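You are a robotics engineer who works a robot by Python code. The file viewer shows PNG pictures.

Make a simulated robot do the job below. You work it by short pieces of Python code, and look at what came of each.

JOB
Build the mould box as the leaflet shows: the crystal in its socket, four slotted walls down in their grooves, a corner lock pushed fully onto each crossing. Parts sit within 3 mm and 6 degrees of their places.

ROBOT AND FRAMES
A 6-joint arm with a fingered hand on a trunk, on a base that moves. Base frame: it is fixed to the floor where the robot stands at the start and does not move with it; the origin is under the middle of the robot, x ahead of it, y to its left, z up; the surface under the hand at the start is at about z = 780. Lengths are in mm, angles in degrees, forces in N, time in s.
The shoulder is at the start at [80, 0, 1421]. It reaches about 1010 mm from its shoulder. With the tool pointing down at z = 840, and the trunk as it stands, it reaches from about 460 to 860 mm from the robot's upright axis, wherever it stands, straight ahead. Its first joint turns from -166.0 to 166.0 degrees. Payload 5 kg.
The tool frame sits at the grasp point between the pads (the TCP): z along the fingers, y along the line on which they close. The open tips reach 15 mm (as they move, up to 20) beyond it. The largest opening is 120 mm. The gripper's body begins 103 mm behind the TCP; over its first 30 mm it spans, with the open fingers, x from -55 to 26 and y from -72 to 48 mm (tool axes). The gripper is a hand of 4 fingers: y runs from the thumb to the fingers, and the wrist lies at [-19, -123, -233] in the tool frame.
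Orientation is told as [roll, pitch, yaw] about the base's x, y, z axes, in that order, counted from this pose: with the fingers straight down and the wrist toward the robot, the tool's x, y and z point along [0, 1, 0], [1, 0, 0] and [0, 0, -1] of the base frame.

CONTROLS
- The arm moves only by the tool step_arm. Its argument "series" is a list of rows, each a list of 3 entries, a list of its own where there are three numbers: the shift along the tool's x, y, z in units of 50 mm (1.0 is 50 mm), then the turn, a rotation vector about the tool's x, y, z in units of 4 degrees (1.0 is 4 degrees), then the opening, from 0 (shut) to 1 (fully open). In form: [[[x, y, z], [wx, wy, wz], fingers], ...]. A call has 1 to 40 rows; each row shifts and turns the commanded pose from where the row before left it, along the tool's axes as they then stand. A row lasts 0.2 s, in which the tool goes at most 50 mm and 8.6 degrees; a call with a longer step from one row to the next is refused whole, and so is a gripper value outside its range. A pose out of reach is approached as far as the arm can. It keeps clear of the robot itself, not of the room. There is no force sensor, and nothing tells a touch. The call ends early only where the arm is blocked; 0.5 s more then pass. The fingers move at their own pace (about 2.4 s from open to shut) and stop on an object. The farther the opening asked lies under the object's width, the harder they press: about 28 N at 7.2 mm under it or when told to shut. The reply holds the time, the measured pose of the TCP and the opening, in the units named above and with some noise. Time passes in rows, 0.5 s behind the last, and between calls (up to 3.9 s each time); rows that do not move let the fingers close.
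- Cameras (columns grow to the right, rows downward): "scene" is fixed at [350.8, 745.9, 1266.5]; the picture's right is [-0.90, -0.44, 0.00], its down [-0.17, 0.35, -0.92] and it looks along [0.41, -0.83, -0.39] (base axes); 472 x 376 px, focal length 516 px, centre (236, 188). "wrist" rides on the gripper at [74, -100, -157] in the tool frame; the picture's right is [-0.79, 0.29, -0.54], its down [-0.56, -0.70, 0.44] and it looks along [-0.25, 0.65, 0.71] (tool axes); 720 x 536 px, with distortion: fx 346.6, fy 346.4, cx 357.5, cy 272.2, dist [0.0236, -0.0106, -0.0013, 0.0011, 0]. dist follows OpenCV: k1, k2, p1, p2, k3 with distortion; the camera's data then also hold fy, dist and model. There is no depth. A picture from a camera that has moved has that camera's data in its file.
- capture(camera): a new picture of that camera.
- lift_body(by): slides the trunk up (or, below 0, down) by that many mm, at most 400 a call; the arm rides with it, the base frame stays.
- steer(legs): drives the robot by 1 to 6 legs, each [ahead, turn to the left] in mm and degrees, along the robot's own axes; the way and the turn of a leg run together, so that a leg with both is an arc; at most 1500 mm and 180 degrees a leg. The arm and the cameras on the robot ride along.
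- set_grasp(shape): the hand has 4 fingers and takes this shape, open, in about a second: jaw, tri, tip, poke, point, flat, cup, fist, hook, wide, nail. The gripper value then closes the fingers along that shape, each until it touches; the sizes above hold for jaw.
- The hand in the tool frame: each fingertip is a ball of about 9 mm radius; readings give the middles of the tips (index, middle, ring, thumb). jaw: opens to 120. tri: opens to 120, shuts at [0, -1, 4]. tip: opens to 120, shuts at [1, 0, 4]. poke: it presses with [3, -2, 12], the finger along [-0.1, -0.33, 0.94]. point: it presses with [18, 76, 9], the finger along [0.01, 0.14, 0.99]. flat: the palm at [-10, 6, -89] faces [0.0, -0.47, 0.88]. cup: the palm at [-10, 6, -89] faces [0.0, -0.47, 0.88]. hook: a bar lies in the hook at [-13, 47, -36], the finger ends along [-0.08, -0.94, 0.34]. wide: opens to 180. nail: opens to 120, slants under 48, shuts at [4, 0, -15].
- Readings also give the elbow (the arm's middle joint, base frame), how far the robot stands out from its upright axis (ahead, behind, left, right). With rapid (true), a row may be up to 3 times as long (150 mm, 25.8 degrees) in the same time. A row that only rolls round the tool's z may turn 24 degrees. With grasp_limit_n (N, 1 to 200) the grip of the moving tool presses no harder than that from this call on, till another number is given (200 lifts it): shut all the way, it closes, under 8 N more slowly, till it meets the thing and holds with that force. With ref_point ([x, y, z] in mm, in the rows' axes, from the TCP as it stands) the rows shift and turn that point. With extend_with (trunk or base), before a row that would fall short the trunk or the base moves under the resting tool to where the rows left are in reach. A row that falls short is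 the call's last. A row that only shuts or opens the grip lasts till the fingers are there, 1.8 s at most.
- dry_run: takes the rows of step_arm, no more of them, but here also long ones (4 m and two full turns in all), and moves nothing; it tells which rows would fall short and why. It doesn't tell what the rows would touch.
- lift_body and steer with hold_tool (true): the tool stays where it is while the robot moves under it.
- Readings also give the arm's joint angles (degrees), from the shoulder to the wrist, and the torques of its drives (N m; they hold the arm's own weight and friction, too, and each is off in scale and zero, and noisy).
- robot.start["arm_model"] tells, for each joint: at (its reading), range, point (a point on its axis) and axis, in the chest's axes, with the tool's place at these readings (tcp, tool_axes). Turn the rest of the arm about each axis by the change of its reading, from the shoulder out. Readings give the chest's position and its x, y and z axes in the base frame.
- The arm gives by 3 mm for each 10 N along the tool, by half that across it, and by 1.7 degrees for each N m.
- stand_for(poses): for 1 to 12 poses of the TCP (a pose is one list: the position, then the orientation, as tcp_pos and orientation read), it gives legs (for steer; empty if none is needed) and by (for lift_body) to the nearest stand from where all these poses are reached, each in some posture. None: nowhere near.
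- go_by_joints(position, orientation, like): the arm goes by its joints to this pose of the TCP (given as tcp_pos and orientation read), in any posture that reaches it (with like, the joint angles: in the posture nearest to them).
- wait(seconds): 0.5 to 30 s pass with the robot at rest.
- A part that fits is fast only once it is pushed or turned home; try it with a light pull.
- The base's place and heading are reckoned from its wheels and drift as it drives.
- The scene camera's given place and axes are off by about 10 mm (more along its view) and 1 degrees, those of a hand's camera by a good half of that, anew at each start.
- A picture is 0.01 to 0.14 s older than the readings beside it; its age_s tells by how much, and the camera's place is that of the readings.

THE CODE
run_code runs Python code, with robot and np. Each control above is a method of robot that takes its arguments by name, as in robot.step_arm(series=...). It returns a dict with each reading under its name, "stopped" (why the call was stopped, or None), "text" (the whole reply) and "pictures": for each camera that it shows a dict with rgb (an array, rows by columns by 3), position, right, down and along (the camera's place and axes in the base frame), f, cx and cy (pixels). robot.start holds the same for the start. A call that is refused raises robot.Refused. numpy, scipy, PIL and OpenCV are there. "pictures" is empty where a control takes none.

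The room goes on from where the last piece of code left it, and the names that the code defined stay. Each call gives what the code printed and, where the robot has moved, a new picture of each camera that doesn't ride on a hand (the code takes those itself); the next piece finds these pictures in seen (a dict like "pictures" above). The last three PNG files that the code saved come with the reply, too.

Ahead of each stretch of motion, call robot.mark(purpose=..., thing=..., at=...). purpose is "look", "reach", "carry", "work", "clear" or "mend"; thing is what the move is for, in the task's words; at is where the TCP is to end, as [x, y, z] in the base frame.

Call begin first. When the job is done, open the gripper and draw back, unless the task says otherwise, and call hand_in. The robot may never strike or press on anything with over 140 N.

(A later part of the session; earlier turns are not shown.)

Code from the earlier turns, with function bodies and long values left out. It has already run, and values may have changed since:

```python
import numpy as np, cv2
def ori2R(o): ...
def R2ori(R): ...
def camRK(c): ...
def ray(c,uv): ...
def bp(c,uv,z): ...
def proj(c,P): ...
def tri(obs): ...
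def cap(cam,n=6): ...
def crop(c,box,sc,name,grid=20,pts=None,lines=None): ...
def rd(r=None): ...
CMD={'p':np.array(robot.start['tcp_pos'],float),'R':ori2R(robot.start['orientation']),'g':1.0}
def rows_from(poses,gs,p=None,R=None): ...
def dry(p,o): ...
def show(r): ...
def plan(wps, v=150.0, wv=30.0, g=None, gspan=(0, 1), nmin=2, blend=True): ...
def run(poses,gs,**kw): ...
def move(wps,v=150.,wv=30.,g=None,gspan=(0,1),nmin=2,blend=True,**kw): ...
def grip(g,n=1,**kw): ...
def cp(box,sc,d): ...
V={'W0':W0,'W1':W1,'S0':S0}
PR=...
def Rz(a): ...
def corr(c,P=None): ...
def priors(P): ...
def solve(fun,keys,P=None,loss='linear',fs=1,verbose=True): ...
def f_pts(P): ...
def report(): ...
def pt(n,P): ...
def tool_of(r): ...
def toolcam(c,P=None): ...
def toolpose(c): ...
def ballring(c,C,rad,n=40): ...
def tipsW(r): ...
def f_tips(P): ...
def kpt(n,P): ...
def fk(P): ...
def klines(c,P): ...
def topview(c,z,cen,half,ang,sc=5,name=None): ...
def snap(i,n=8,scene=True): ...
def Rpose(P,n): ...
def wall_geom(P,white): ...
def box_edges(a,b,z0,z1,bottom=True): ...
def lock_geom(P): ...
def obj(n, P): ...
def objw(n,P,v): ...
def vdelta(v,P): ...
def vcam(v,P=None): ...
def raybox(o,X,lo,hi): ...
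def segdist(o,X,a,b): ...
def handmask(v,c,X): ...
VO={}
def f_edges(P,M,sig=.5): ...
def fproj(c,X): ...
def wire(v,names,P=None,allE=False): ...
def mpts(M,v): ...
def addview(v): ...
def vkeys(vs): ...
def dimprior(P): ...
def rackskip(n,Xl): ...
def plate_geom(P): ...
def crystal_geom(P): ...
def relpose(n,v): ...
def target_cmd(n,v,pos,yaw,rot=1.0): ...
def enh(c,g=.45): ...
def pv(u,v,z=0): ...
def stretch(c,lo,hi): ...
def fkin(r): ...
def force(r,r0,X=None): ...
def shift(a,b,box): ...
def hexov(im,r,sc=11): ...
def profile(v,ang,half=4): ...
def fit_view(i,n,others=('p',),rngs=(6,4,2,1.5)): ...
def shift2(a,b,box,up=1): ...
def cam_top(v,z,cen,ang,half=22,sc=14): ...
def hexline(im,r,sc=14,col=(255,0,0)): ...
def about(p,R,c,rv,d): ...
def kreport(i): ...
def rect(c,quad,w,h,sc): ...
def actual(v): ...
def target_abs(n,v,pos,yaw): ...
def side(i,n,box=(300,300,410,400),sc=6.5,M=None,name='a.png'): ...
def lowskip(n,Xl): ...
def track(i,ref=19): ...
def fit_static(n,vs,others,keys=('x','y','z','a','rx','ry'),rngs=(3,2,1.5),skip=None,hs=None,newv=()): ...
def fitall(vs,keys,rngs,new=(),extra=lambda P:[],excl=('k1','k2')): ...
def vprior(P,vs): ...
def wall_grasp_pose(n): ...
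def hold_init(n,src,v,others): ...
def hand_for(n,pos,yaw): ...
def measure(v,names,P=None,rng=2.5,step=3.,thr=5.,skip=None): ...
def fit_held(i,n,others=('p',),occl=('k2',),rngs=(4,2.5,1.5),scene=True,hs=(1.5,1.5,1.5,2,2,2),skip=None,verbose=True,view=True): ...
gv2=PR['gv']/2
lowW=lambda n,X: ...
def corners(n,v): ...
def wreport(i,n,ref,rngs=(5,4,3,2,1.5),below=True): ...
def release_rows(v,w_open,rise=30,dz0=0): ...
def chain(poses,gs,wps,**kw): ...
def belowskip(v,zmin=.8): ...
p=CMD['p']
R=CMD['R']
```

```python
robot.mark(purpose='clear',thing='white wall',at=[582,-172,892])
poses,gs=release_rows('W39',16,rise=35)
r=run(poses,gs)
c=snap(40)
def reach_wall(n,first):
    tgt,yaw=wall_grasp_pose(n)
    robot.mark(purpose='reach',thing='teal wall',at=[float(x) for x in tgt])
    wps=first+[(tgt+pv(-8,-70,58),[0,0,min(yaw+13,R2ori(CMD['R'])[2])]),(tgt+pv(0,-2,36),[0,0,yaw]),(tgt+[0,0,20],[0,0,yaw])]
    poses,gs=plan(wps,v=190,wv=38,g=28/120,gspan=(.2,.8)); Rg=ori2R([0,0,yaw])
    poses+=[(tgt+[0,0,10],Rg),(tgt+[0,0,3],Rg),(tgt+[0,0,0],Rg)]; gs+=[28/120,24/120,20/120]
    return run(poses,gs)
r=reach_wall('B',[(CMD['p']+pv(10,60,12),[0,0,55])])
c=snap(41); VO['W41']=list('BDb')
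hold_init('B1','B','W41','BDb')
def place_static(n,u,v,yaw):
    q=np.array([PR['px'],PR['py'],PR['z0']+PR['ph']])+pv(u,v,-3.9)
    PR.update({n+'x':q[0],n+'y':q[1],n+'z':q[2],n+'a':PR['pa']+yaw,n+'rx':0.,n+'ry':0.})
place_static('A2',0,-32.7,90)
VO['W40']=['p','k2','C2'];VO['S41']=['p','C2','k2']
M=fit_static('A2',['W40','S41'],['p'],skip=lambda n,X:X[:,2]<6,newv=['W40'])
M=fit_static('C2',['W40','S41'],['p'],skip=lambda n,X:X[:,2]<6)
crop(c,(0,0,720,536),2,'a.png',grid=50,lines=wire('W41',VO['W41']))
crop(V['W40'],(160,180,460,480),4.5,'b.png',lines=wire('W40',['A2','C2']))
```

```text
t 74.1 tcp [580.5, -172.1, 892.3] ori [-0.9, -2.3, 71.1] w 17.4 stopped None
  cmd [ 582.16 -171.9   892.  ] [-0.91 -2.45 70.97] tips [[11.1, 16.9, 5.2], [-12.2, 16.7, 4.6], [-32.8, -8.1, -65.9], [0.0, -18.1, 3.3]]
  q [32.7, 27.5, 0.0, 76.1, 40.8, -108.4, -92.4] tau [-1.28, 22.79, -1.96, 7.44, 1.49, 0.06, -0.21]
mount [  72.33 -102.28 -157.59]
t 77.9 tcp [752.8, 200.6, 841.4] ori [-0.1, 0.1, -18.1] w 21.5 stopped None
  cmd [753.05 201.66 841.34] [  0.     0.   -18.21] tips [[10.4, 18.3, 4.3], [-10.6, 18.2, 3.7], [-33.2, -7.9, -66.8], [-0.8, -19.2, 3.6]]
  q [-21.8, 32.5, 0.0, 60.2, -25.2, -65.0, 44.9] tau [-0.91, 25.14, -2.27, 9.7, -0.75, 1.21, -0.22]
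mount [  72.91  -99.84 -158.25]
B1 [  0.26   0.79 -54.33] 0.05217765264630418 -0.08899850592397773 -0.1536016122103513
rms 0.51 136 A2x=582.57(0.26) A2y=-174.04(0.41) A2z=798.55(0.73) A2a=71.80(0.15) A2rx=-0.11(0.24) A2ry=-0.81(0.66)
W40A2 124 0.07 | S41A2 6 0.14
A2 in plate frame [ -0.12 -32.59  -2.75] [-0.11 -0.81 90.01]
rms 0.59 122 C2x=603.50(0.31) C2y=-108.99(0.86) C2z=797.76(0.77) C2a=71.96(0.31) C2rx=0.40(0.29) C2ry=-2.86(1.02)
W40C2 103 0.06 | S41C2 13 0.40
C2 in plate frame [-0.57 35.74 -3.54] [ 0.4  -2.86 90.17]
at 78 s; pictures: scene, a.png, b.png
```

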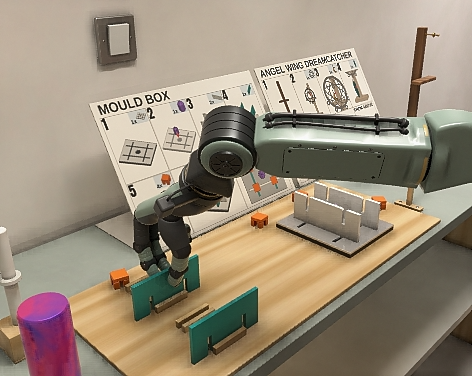

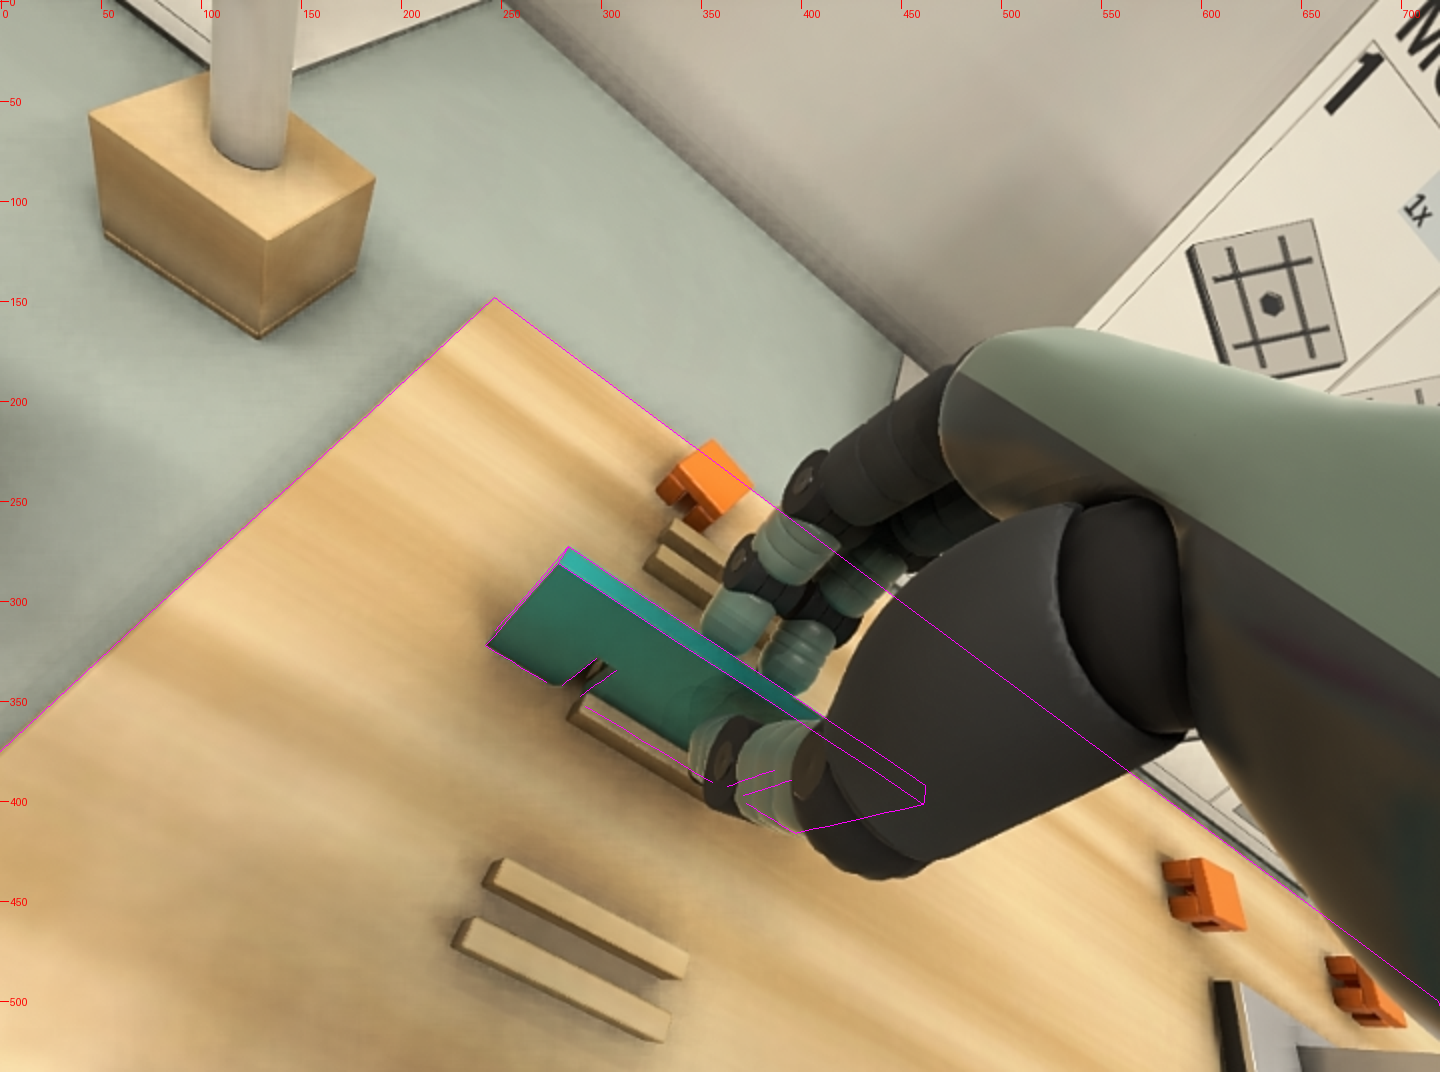

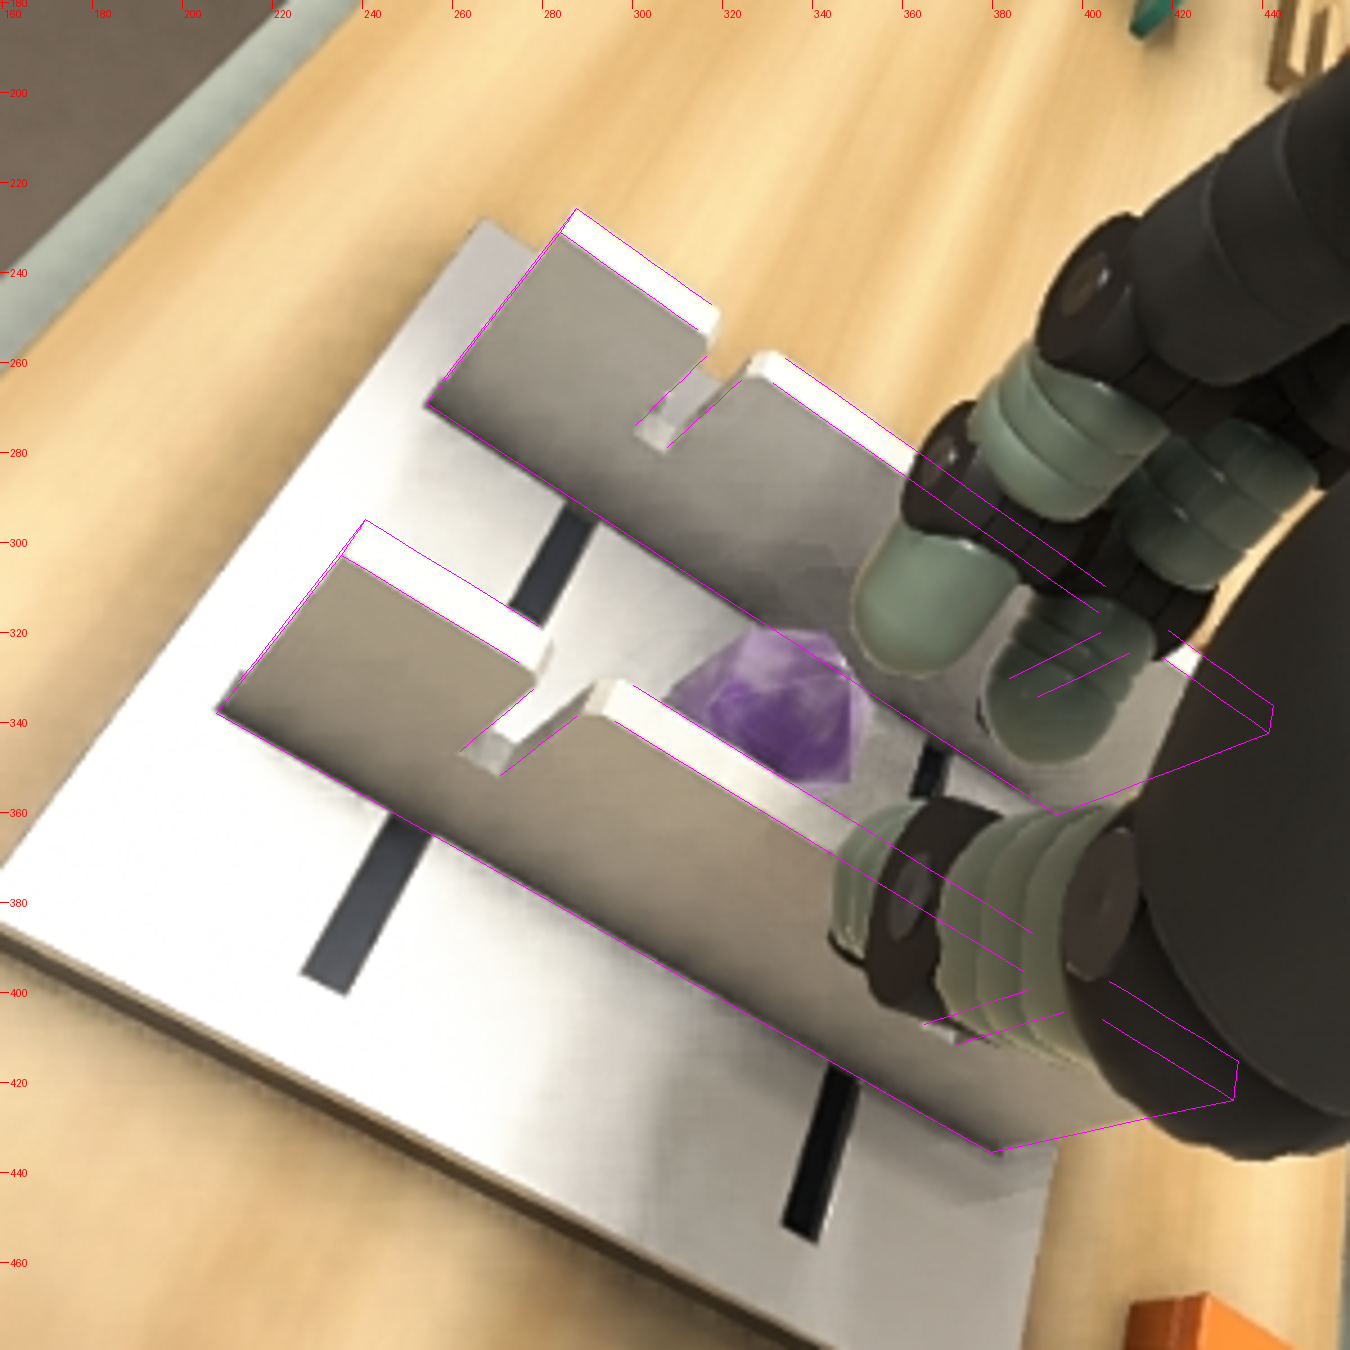

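```python
place_static('A2',0,-32.7,90); place_static('C2',-.37,32.9,90)
gu2=PR['gu']/2; ZT=PR['H']-3.9
r=grip(0,2,grasp_limit_n=14)
pg,Rg=hand_for('B1',(gu2,0,ZT),0); print(pg,R2ori(Rg))
robot.mark(purpose='carry',thing='teal wall',at=[float(x) for x in pg+[0,0,-60]])
p0=CMD['p'];y0=PR['Ba']
wps=[(p0+[0,0,22],[0,0,y0]),(p0+pv(0,-25,62),[0,0,y0]),(p0+pv(-3,-130,92),[0,0,y0]),(pg+pv(1.5,40,27),Rg),(pg+pv(1.5,0,11),Rg)]
poses,gs=plan(wps,v=160,wv=38); print(len(poses))
r=run(poses,gs); c=snap(42)
OTH=('p','A2','C2');OCC=('k2',)
PR.update(B1x=-2.,B1ry=2.3)
M=fit_held(42,'B1',others=OTH,occl=OCC,rngs=(6,5,4,3,2,1.5),hs=(5,3,2,5,5,8),skip=belowskip('W42')); corners('B1','W42')
crop(V['W42'],(160,220,460,500),5,'c.png',lines=wire('W42',['B1','A2','C2']),pts=mpts(M,'W42'))
crop(V['S42'],(270,140,400,260),10,'b.png',lines=wire('S42',['B1']),pts=mpts(M,'S42'))
```

```text
t 79.6 tcp [752.9, 200.6, 841.2] ori [-0.1, 0.1, -18.1] w 3.5 stopped None
  cmd [753.05 201.66 841.34] [  0.     0.   -18.21] tips [[11.1, 9.4, 5.3], [-11.1, 8.0, 4.3], [-33.3, -7.5, -74.0], [-0.3, -11.2, 2.8]]
  q [-21.8, 32.4, 0.0, 60.2, -25.1, -64.9, 44.9] tau [-0.81, 25.25, -2.61, 9.94, -0.76, 1.2, -0.2]
[ 632.28 -156.86  911.49] [ -0.05   0.09 -18.06]
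15
t 83.0 tcp [633.1, -159.1, 922.2] ori [0.0, 0.1, -18.1] w 3.7 stopped None
  cmd [ 633.7  -157.33  922.49] [ -0.05   0.09 -18.06] tips [[11.1, 9.4, 5.3], [-11.1, 8.8, 3.7], [-32.4, -4.9, -78.1], [-0.3, -11.2, 2.8]]
  q [18.0, 13.5, 0.0, 103.8, 0.0, -80.5, 0.0] tau [-1.51, 18.74, -2.29, 9.66, 0.1, 1.61, -0.05]
mount [  74.14  -99.83 -157.33]
rms 0.4 857 B1x=-3.60(0.14) B1y=0.37(0.12) B1z=-52.34(0.29) B1a=0.39(0.12) B1rx=-0.21(0.16) B1ry=3.72(0.09) W42_0=0.00(0.14) W42_1=-0.53(0.08) W42_2=0.75(0.10) W42_3=-0.07(0.04) W42_4=0.01(0.07) W42_5=0.04(0.03)
W42p 380 0.10 | W42A2 90 0.17 | W42C2 106 0.14 | W42B1 205 0.06 | S42B1 64 0.15
in plate frame [39.57 -1.02 68.43] [-0.15  3.77  0.78]  hand-cmd [-0.23 -0.64 -0.42]
bottom ends [array([38.71, 61.28, 68.27]), array([ 40.43, -63.33,  68.59])]
at 83 s; pictures: scene, c.png, b.png
```

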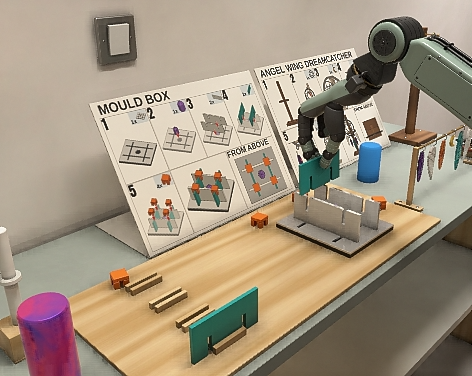

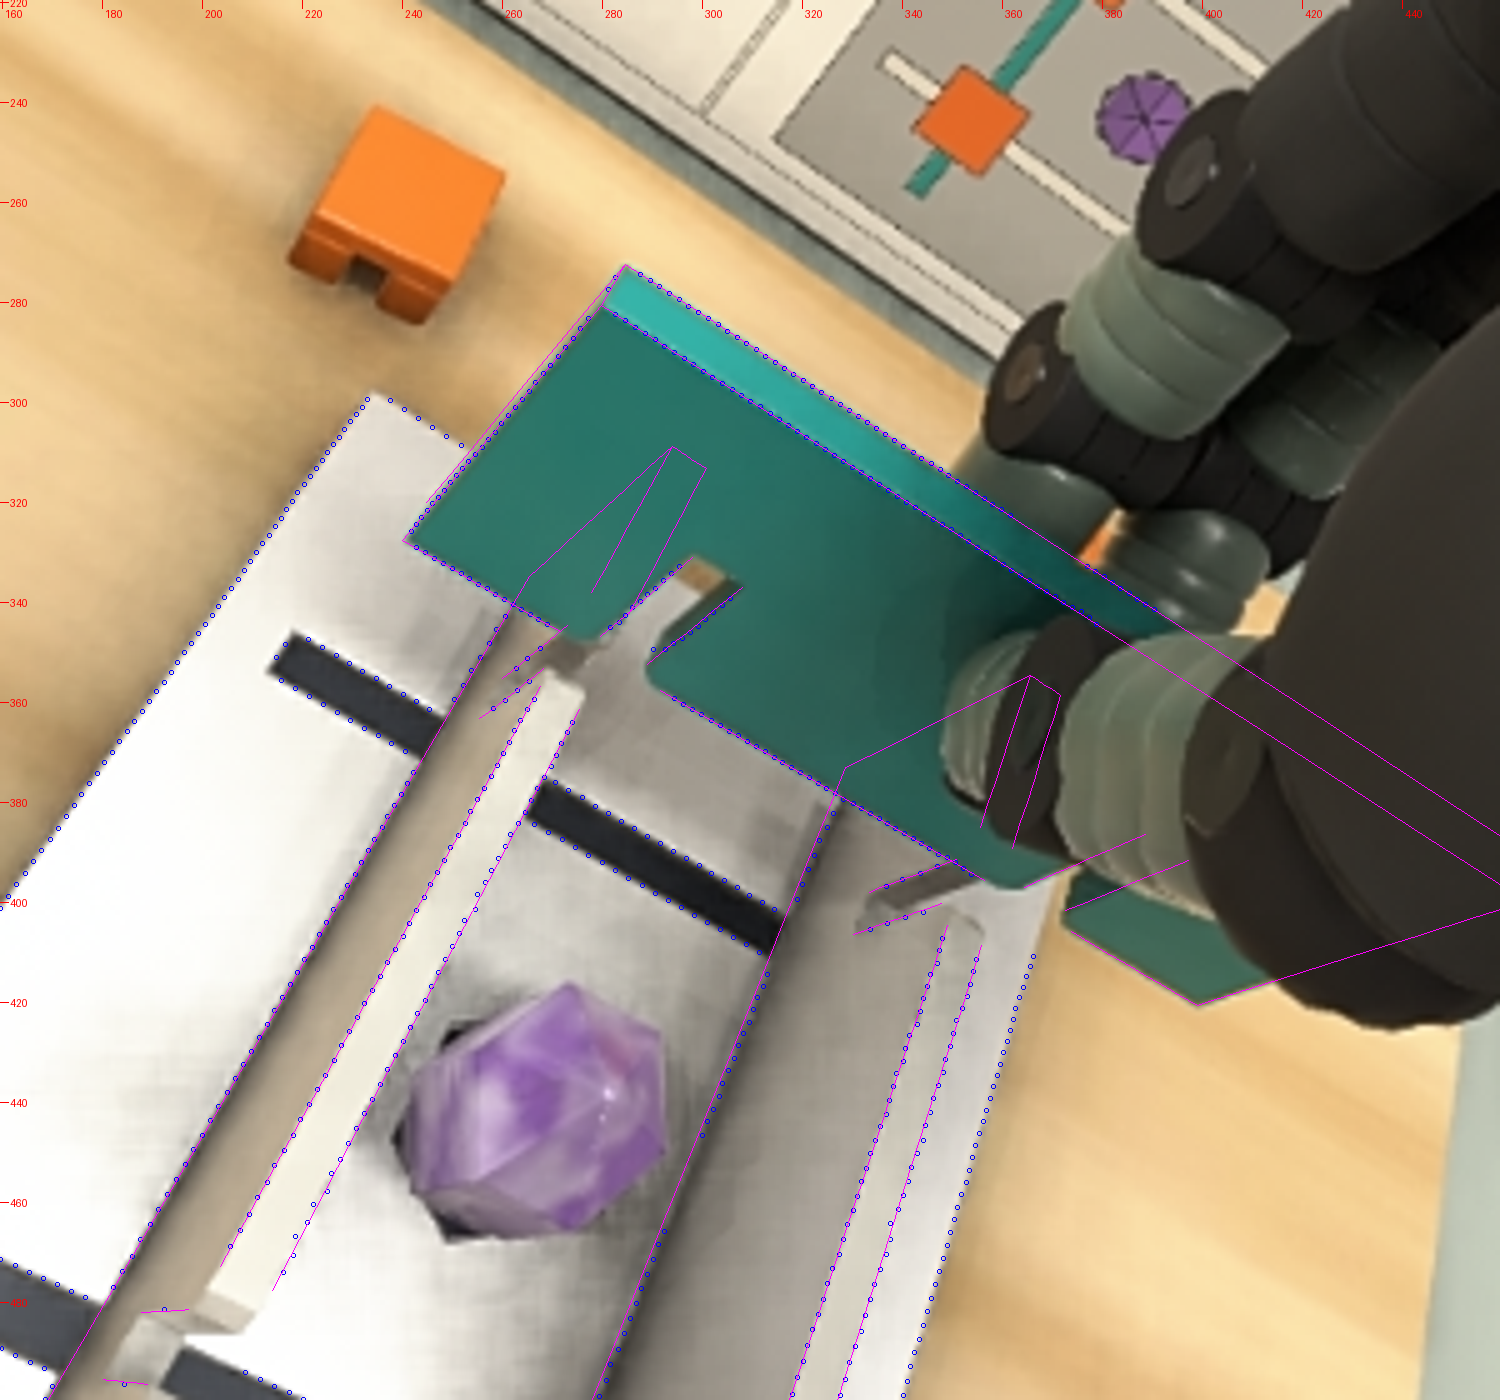

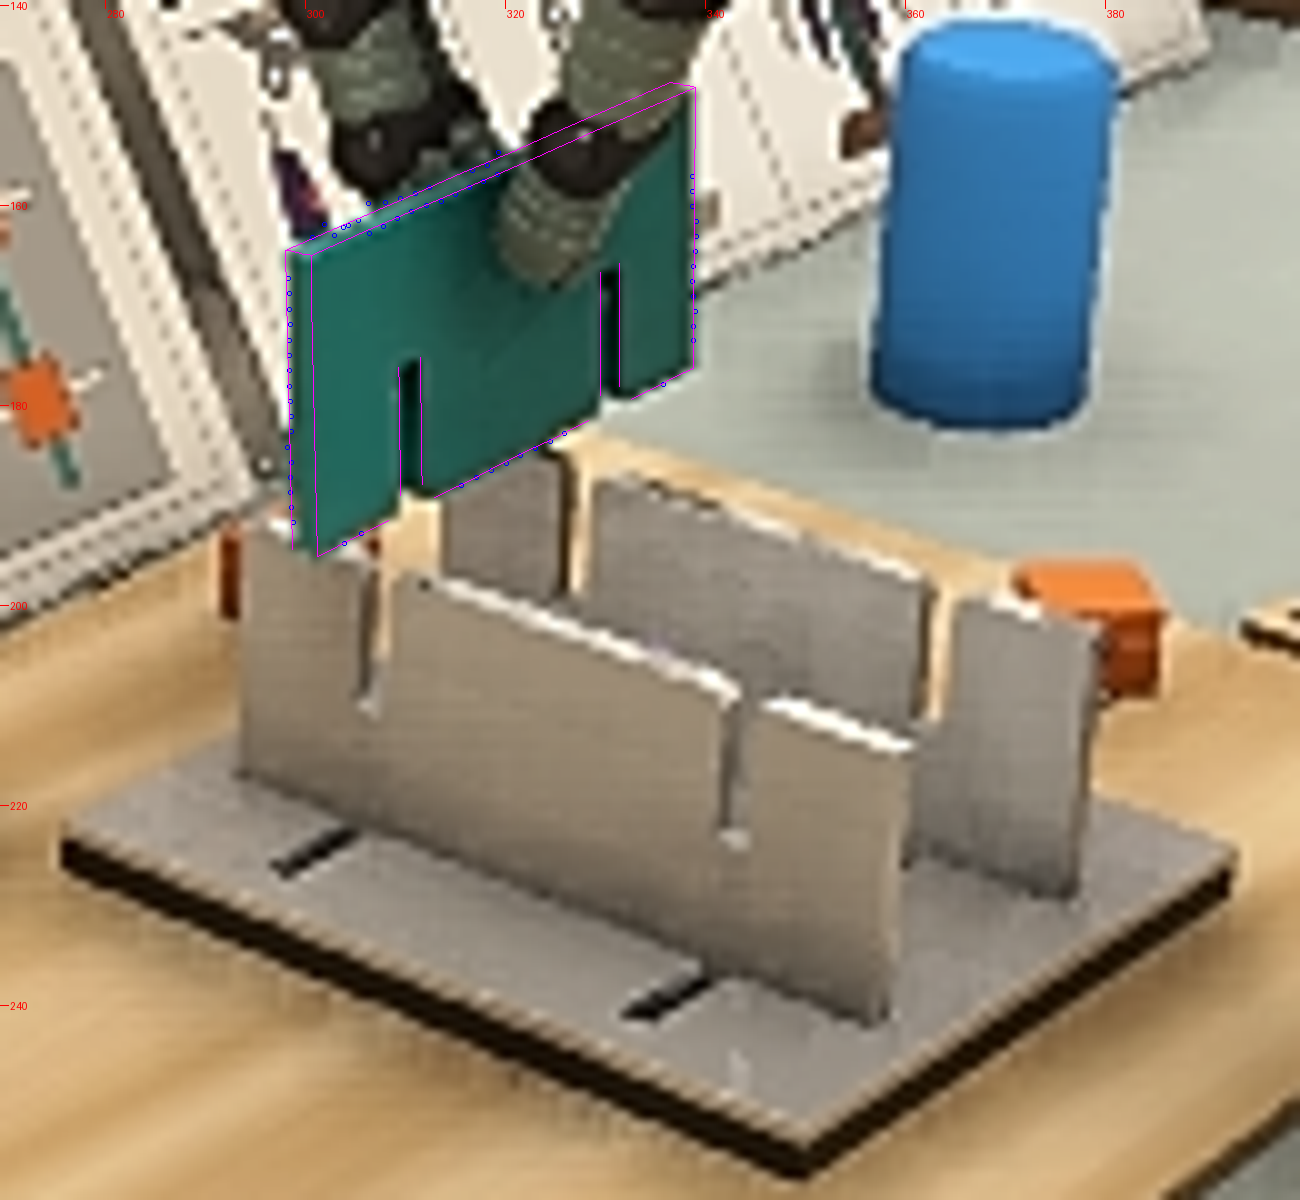

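```python
for n in ('A2','C2'): M=fit_static(n,['W40','W42','S42'],['p'],skip=lambda n,X:X[:,2]<6,rngs=(1.5,1.5),hs=(.6,.6,.2,.5,.1,1.))
OTH=('p','A2','C2')
M=fit_held(42,'B1',others=OTH,occl=OCC,rngs=(1.5,),hs=(5,3,2,5,5,8),skip=belowskip('W42'))
uc=gu2+(relpose('A2','W42')[0][0]+relpose('C2','W42')[0][0])/2; print(uc)
p,R=target_cmd('B1','W42',(uc,0.1,ZT+3),0)
r=move([(p+[0,0,3],R),(p,R),(p+[0,0,-(ZT+3-30)],R)],v=35,wv=10)
c=snap(43); wreport(43,'B1','W42',rngs=(3,2,1.5))
```

```text
rms 0.54 330 A2x=582.52(0.11) A2y=-174.19(0.25) A2z=797.41(0.06) A2a=71.85(0.06) A2rx=0.00(0.07) A2ry=-0.03(0.26)
W40A2 123 0.11 | W42A2 136 0.14 | S42A2 65 0.13
A2 in plate frame [ -0.12 -32.75  -3.89] [ 0.   -0.03 90.06]
rms 0.47 349 C2x=602.71(0.11) C2y=-111.72(0.27) C2z=797.50(0.08) C2a=71.69(0.05) C2rx=0.08(0.09) C2ry=0.04(0.27)
W40C2 103 0.20 | W42C2 162 0.10 | S42C2 78 0.09
C2 in plate frame [-0.47 32.9  -3.8 ] [ 0.08  0.04 89.9 ]
rms 0.35 793 B1x=-3.60(0.27) B1y=0.32(0.15) B1z=-52.34(0.59) B1a=0.33(0.14) B1rx=-0.29(0.17) B1ry=3.72(0.16) W42_0=0.05(0.17) W42_1=-0.51(0.09) W42_2=0.82(0.10) W42_3=-0.07(0.04) W42_4=0.04(0.08) W42_5=0.02(0.03)
W42p 380 0.10 | W42A2 90 0.12 | W42C2 106 0.11 | W42B1 205 0.05
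in plate frame [39.58 -1.06 68.51] [-0.25  3.8   0.7 ]  hand-cmd [-0.18 -0.63 -0.34]
41.60926408790173
t 85.0 tcp [632.3, -156.8, 883.4] ori [0.0, -3.5, -18.9] w 3.7 stopped None
  cmd [ 632.58 -156.03  884.1 ] [  0.23  -3.71 -18.77] tips [[11.1, 9.4, 5.3], [-11.1, 8.8, 3.7], [-32.4, -4.9, -78.1], [-0.1, -10.6, 2.1]]
  q [17.4, 9.3, 0.0, 101.2, -1.0, -69.9, 1.5] tau [-1.11, 16.91, -2.08, 9.74, 0.03, 1.87, -0.11]
mount [  73.27 -100.44 -157.33]
rms 0.52 675 B1x=-3.59(0.17) B1y=0.16(0.12) B1z=-52.93(0.37) B1a=0.30(0.13) B1rx=-0.40(0.16) B1ry=4.19(0.11) W43_0=1.21(0.11) W43_1=-0.13(0.07) W43_2=0.55(0.10) W43_3=-0.02(0.04) W43_4=0.04(0.07) W43_5=0.07(0.04)
W43p 247 0.21 | W43A2 67 0.12 | W43C2 116 0.11 | W43B1 187 0.04 | S43B1 46 0.13
in plate frame [42.18  0.29 28.97] [-0.33  0.53 -0.29]  hand-cmd [ 0.56 -0.29 -0.79]
bottom ends [array([42.5 , 62.59, 28.61]), array([ 41.87, -62.02,  29.33])]
force [-1.37  0.38  1.87]
at 85 s; pictures: scene, c.png
```

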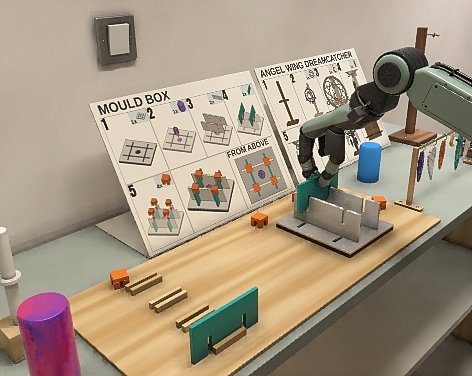

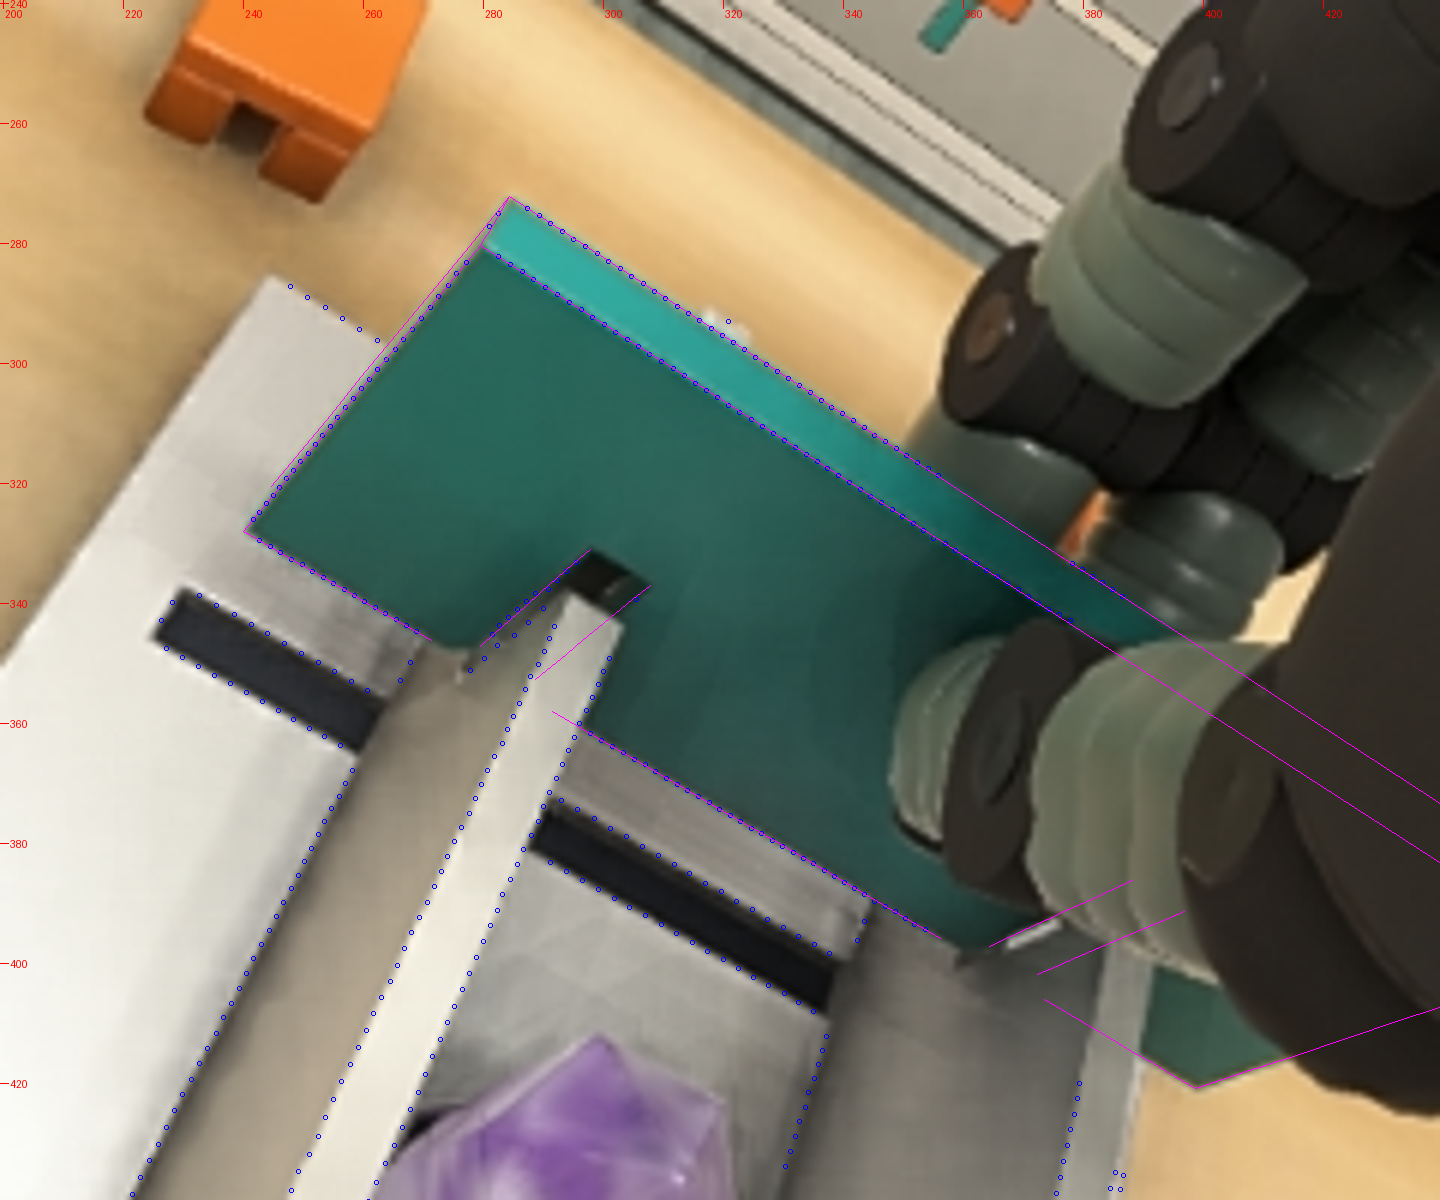

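```python
p,R=target_cmd('B1','W43',(uc-.1,0.0,28.5),0)
r=run([(p+[0,0,z],R) for z in (0,-1.5,-4,-7.5,-12,-17,-22,-25,-26.5)],[0]*9)
c=snap(44); wreport(44,'B1','W43',rngs=(3,2,1.5))
```

```text
t 87.2 tcp [631.2, -156.5, 856.5] ori [0.5, -4.1, -18.6] w 3.7 stopped None
  cmd [ 631.29 -156.24  857.13] [  0.57  -4.23 -18.51] tips [[11.1, 9.4, 5.3], [-11.1, 8.8, 3.7], [-32.4, -4.9, -78.1], [-0.1, -10.6, 2.1]]
  q [17.9, 8.1, 0.0, 98.0, -0.1, -64.8, 0.9] tau [-0.95, 16.43, -1.64, 10.11, 0.15, 1.89, -0.08]
mount [  71.9   -98.83 -158.25]
rms 0.43 613 B1x=-3.68(0.21) B1y=0.26(0.14) B1z=-53.19(0.45) B1a=0.44(0.14) B1rx=-0.27(0.19) B1ry=4.50(0.13) W44_0=0.04(0.06) W44_1=1.26(0.05) W44_2=-0.43(0.09) W44_3=0.03(0.04) W44_4=0.20(0.07) W44_5=-0.05(0.03)
W44p 186 0.15 | W44A2 40 0.09 | W44C2 158 0.07 | W44B1 179 0.05 | S44B1 38 0.15
in plate frame [41.54  0.48  1.9 ] [0.27 0.38 0.15]  hand-cmd [ 0.8  -0.12 -0.61]
bottom ends [array([41.37, 62.78,  2.2 ]), array([ 41.7 , -61.83,   1.61])]
force [ 0.45 -0.15 -0.52]
at 87 s; pictures: scene, c.png
```

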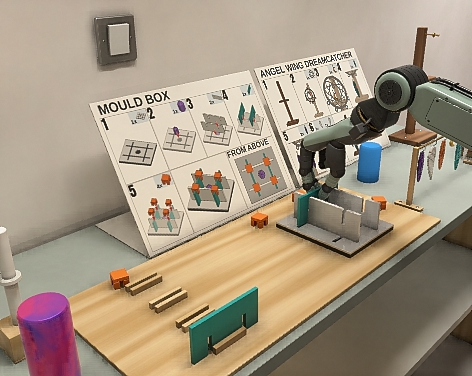

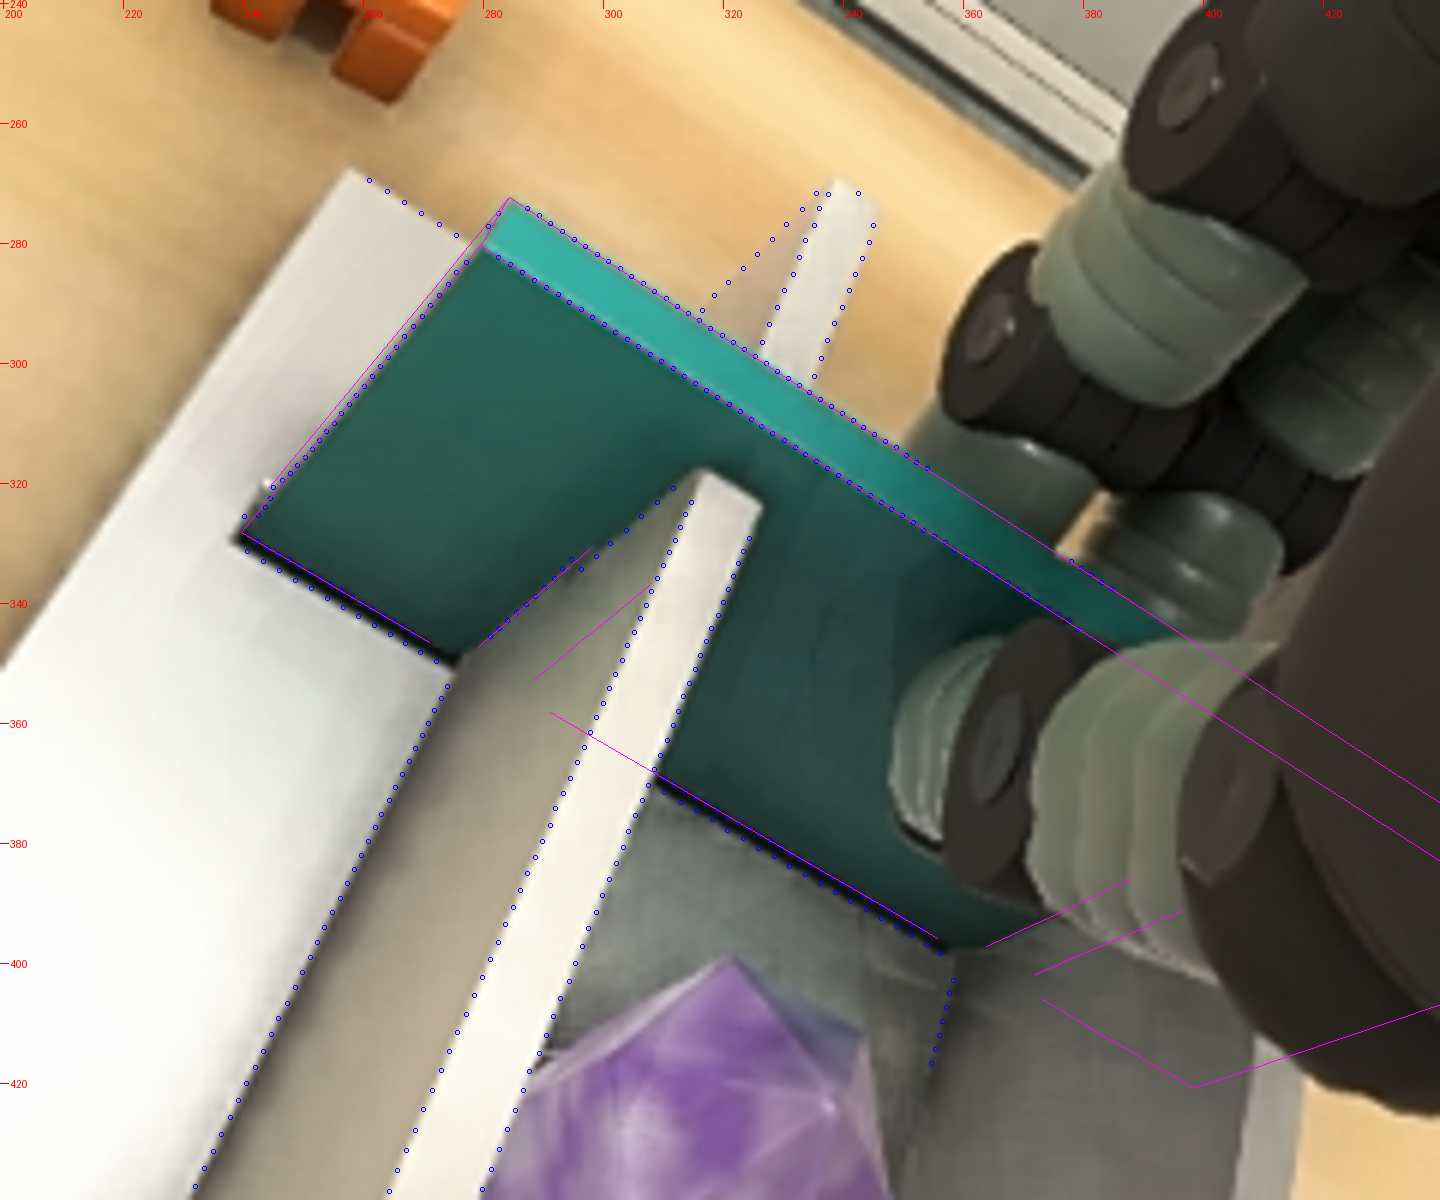

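```python
robot.mark(purpose='work',thing='teal wall',at=[632,-157,851])
p=CMD['p'];R=CMD['R']
r=run([(p+pv(*d),R) for d in [(.2,-.4,-.7),(.2,-.4,-2.2),(.2,-.4,-4.2),(.1,-.4,-7),(-.1,-.4,-10.5)]],[0]*5)
c=snap(45); wreport(45,'B1','W44',rngs=(3,2,1.5))
```

```text
t 88.5 tcp [630.9, -156.9, 852.0] ori [0.5, -4.5, -18.6] w 3.7 stopped None
  cmd [ 631.07 -156.59  846.63] [  0.57  -4.23 -18.51] tips [[11.1, 9.4, 5.3], [-11.1, 8.8, 3.7], [-32.4, -4.9, -78.1], [-0.3, -10.6, 3.4]]
  q [18.0, 7.9, 0.0, 97.0, 0.0, -63.4, 0.8] tau [-0.01, 12.53, -2.1, 7.75, -0.24, 0.96, -0.32]
mount [  72.68  -98.93 -157.62]
rms 0.49 515 B1x=-4.21(0.53) B1y=0.05(0.19) B1z=-52.22(0.55) B1a=0.25(0.23) B1rx=-0.62(0.25) B1ry=4.66(0.58) W45_0=0.79(0.05) W45_1=0.51(0.05) W45_2=-1.40(0.11) W45_3=0.03(0.04) W45_4=0.17(0.07) W45_5=0.06(0.03)
W45p 155 0.21 | W45A2 37 0.09 | W45C2 164 0.07 | W45B1 115 0.05 | S45B1 32 0.14
in plate frame [41.08 -0.04 -3.75] [-0.02  0.34 -0.07]  hand-cmd [ 0.86 -0.08  3.3 ]
bottom ends [array([41.16, 62.26, -3.77]), array([ 41.  , -62.35,  -3.73])]
force [1.29 1.48 4.74]
at 89 s; pictures: scene, c.png
```

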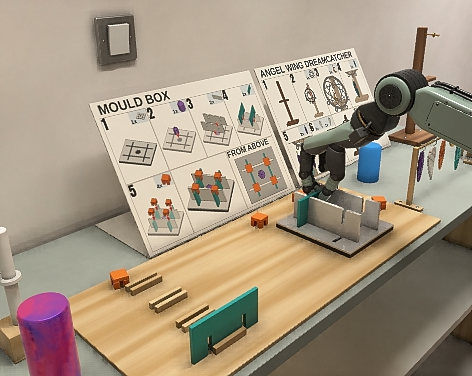

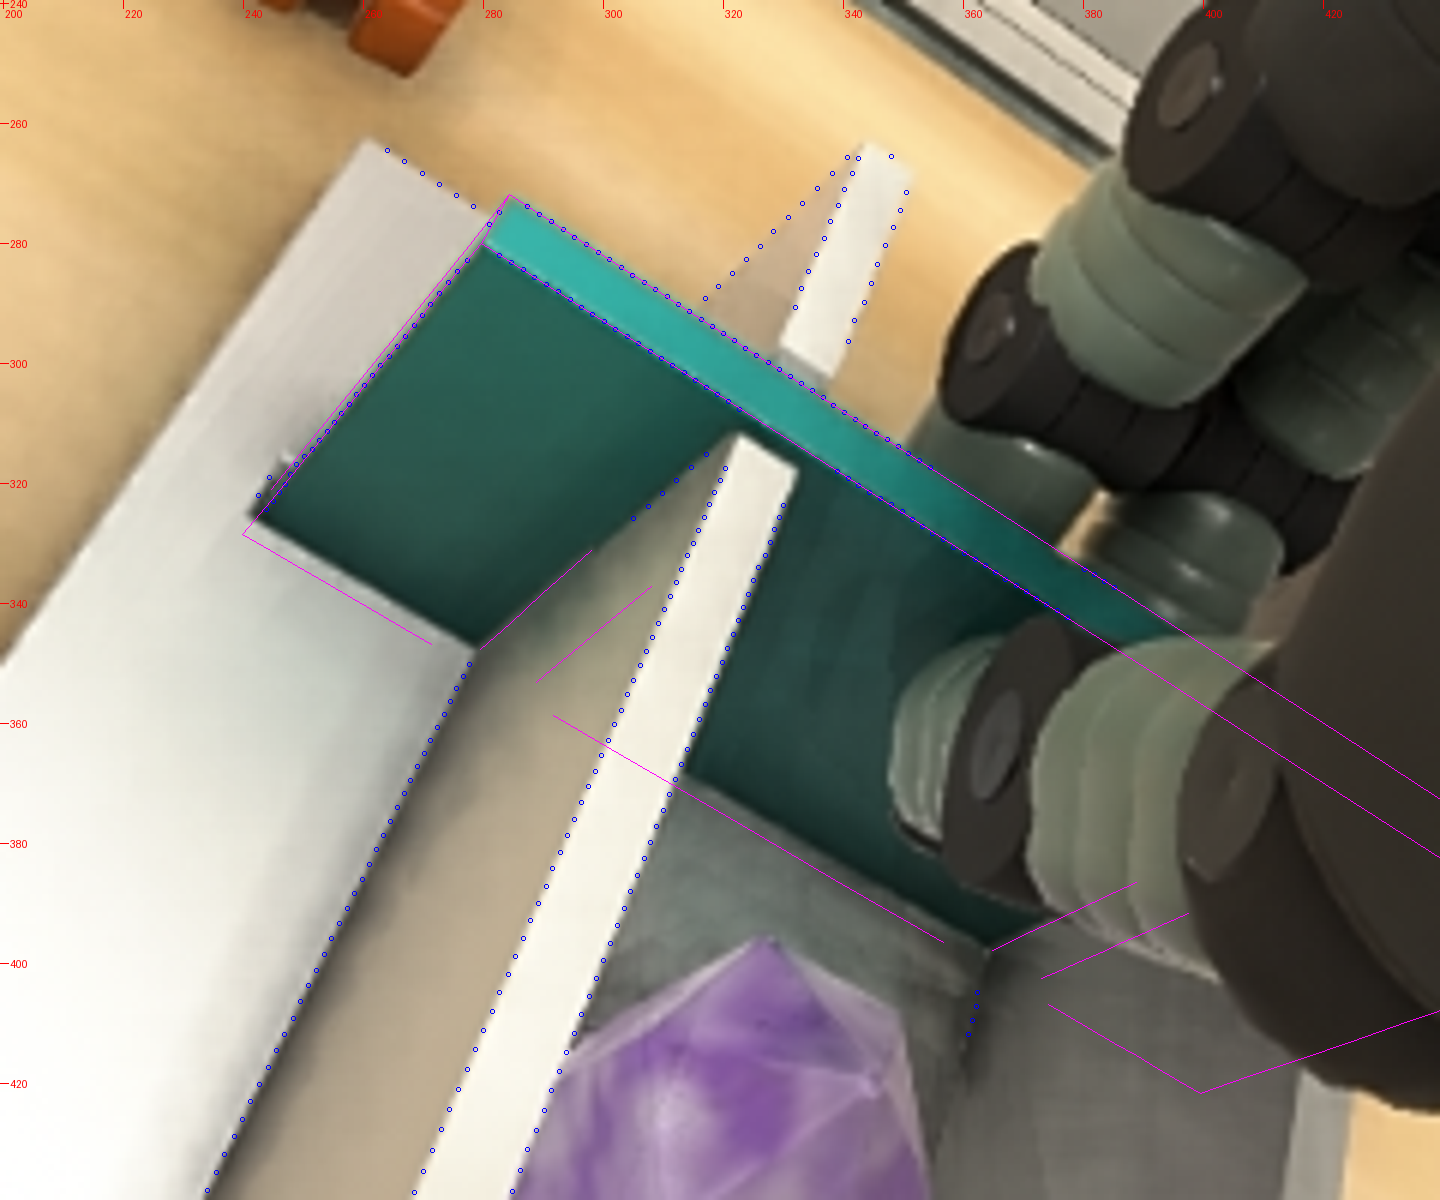

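```python
robot.mark(purpose='clear',thing='teal wall',at=[631,-157,892])
poses,gs=release_rows('W45',16,rise=33)
r=run(poses,gs)
c=snap(46)
r=reach_wall('D',[(CMD['p']+pv(-18,60,10),[0,-2,-18.3])])
c=snap(47); VO['W47']=list('Db')
hold_init('D1','D','W47','Db')
place_static('B2',41.5,0,0)
VO['W46']=['p','k2','C2','A2'];VO['S46']=['p','C2','A2','k2']
M=fit_static('B2',['W46','S46'],['p','A2','C2'],skip=lambda n,X:X[:,2]<6,newv=['W46'],hs=(.6,.6,1,.5,.5,1.))
crop(c,(0,0,720,536),2,'a.png',grid=50,lines=wire('W47',VO['W47']))
crop(V['W46'],(160,180,460,480),4.5,'b.png',lines=wire('W46',['B2']))
```

```text
t 90.9 tcp [630.5, -156.4, 890.4] ori [0.5, -4.3, -18.6] w 15.0 stopped None
  cmd [ 631.07 -156.59  889.53] [  0.57  -4.23 -18.51] tips [[11.6, 17.4, 5.3], [-10.4, 16.7, 5.3], [-32.8, -7.1, -66.6], [0.2, -18.9, 4.3]]
  q [17.8, 8.8, 0.0, 102.8, -0.2, -70.2, 1.0] tau [-0.95, 17.01, -2.37, 9.5, 0.27, 1.61, -0.19]
mount [  73.95  -99.5  -157.16]
t 94.6 tcp [629.2, 242.4, 840.0] ori [0.0, 0.1, -18.4] w 21.0 stopped None
  cmd [629.53 242.21 841.34] [  0.     0.   -18.25] tips [[11.4, 18.7, 5.1], [-10.8, 18.8, 4.7], [-32.9, -9.2, -65.9], [0.2, -19.8, 3.1]]
  q [-31.6, 17.5, 0.0, 83.9, -28.2, -77.2, 50.3] tau [-1.43, 19.41, -1.96, 9.72, -0.95, 1.04, -0.22]
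mount [  72.7   -98.86 -157.63]
D1 [ -0.03  -0.43 -52.76] -0.2979201578813464 0.08866402619465827 0.09575658230559574
rms 0.51 179 B2x=632.23(0.24) B2y=-155.81(0.24) B2z=797.24(0.34) B2a=-18.13(0.15) B2rx=0.24(0.20) B2ry=0.28(0.38)
W46B2 124 0.04 | S46B2 49 0.18
B2 in plate frame [41.36  0.24 -4.06] [0.24 0.28 0.08]
at 95 s; pictures: scene, a.png, b.png
```

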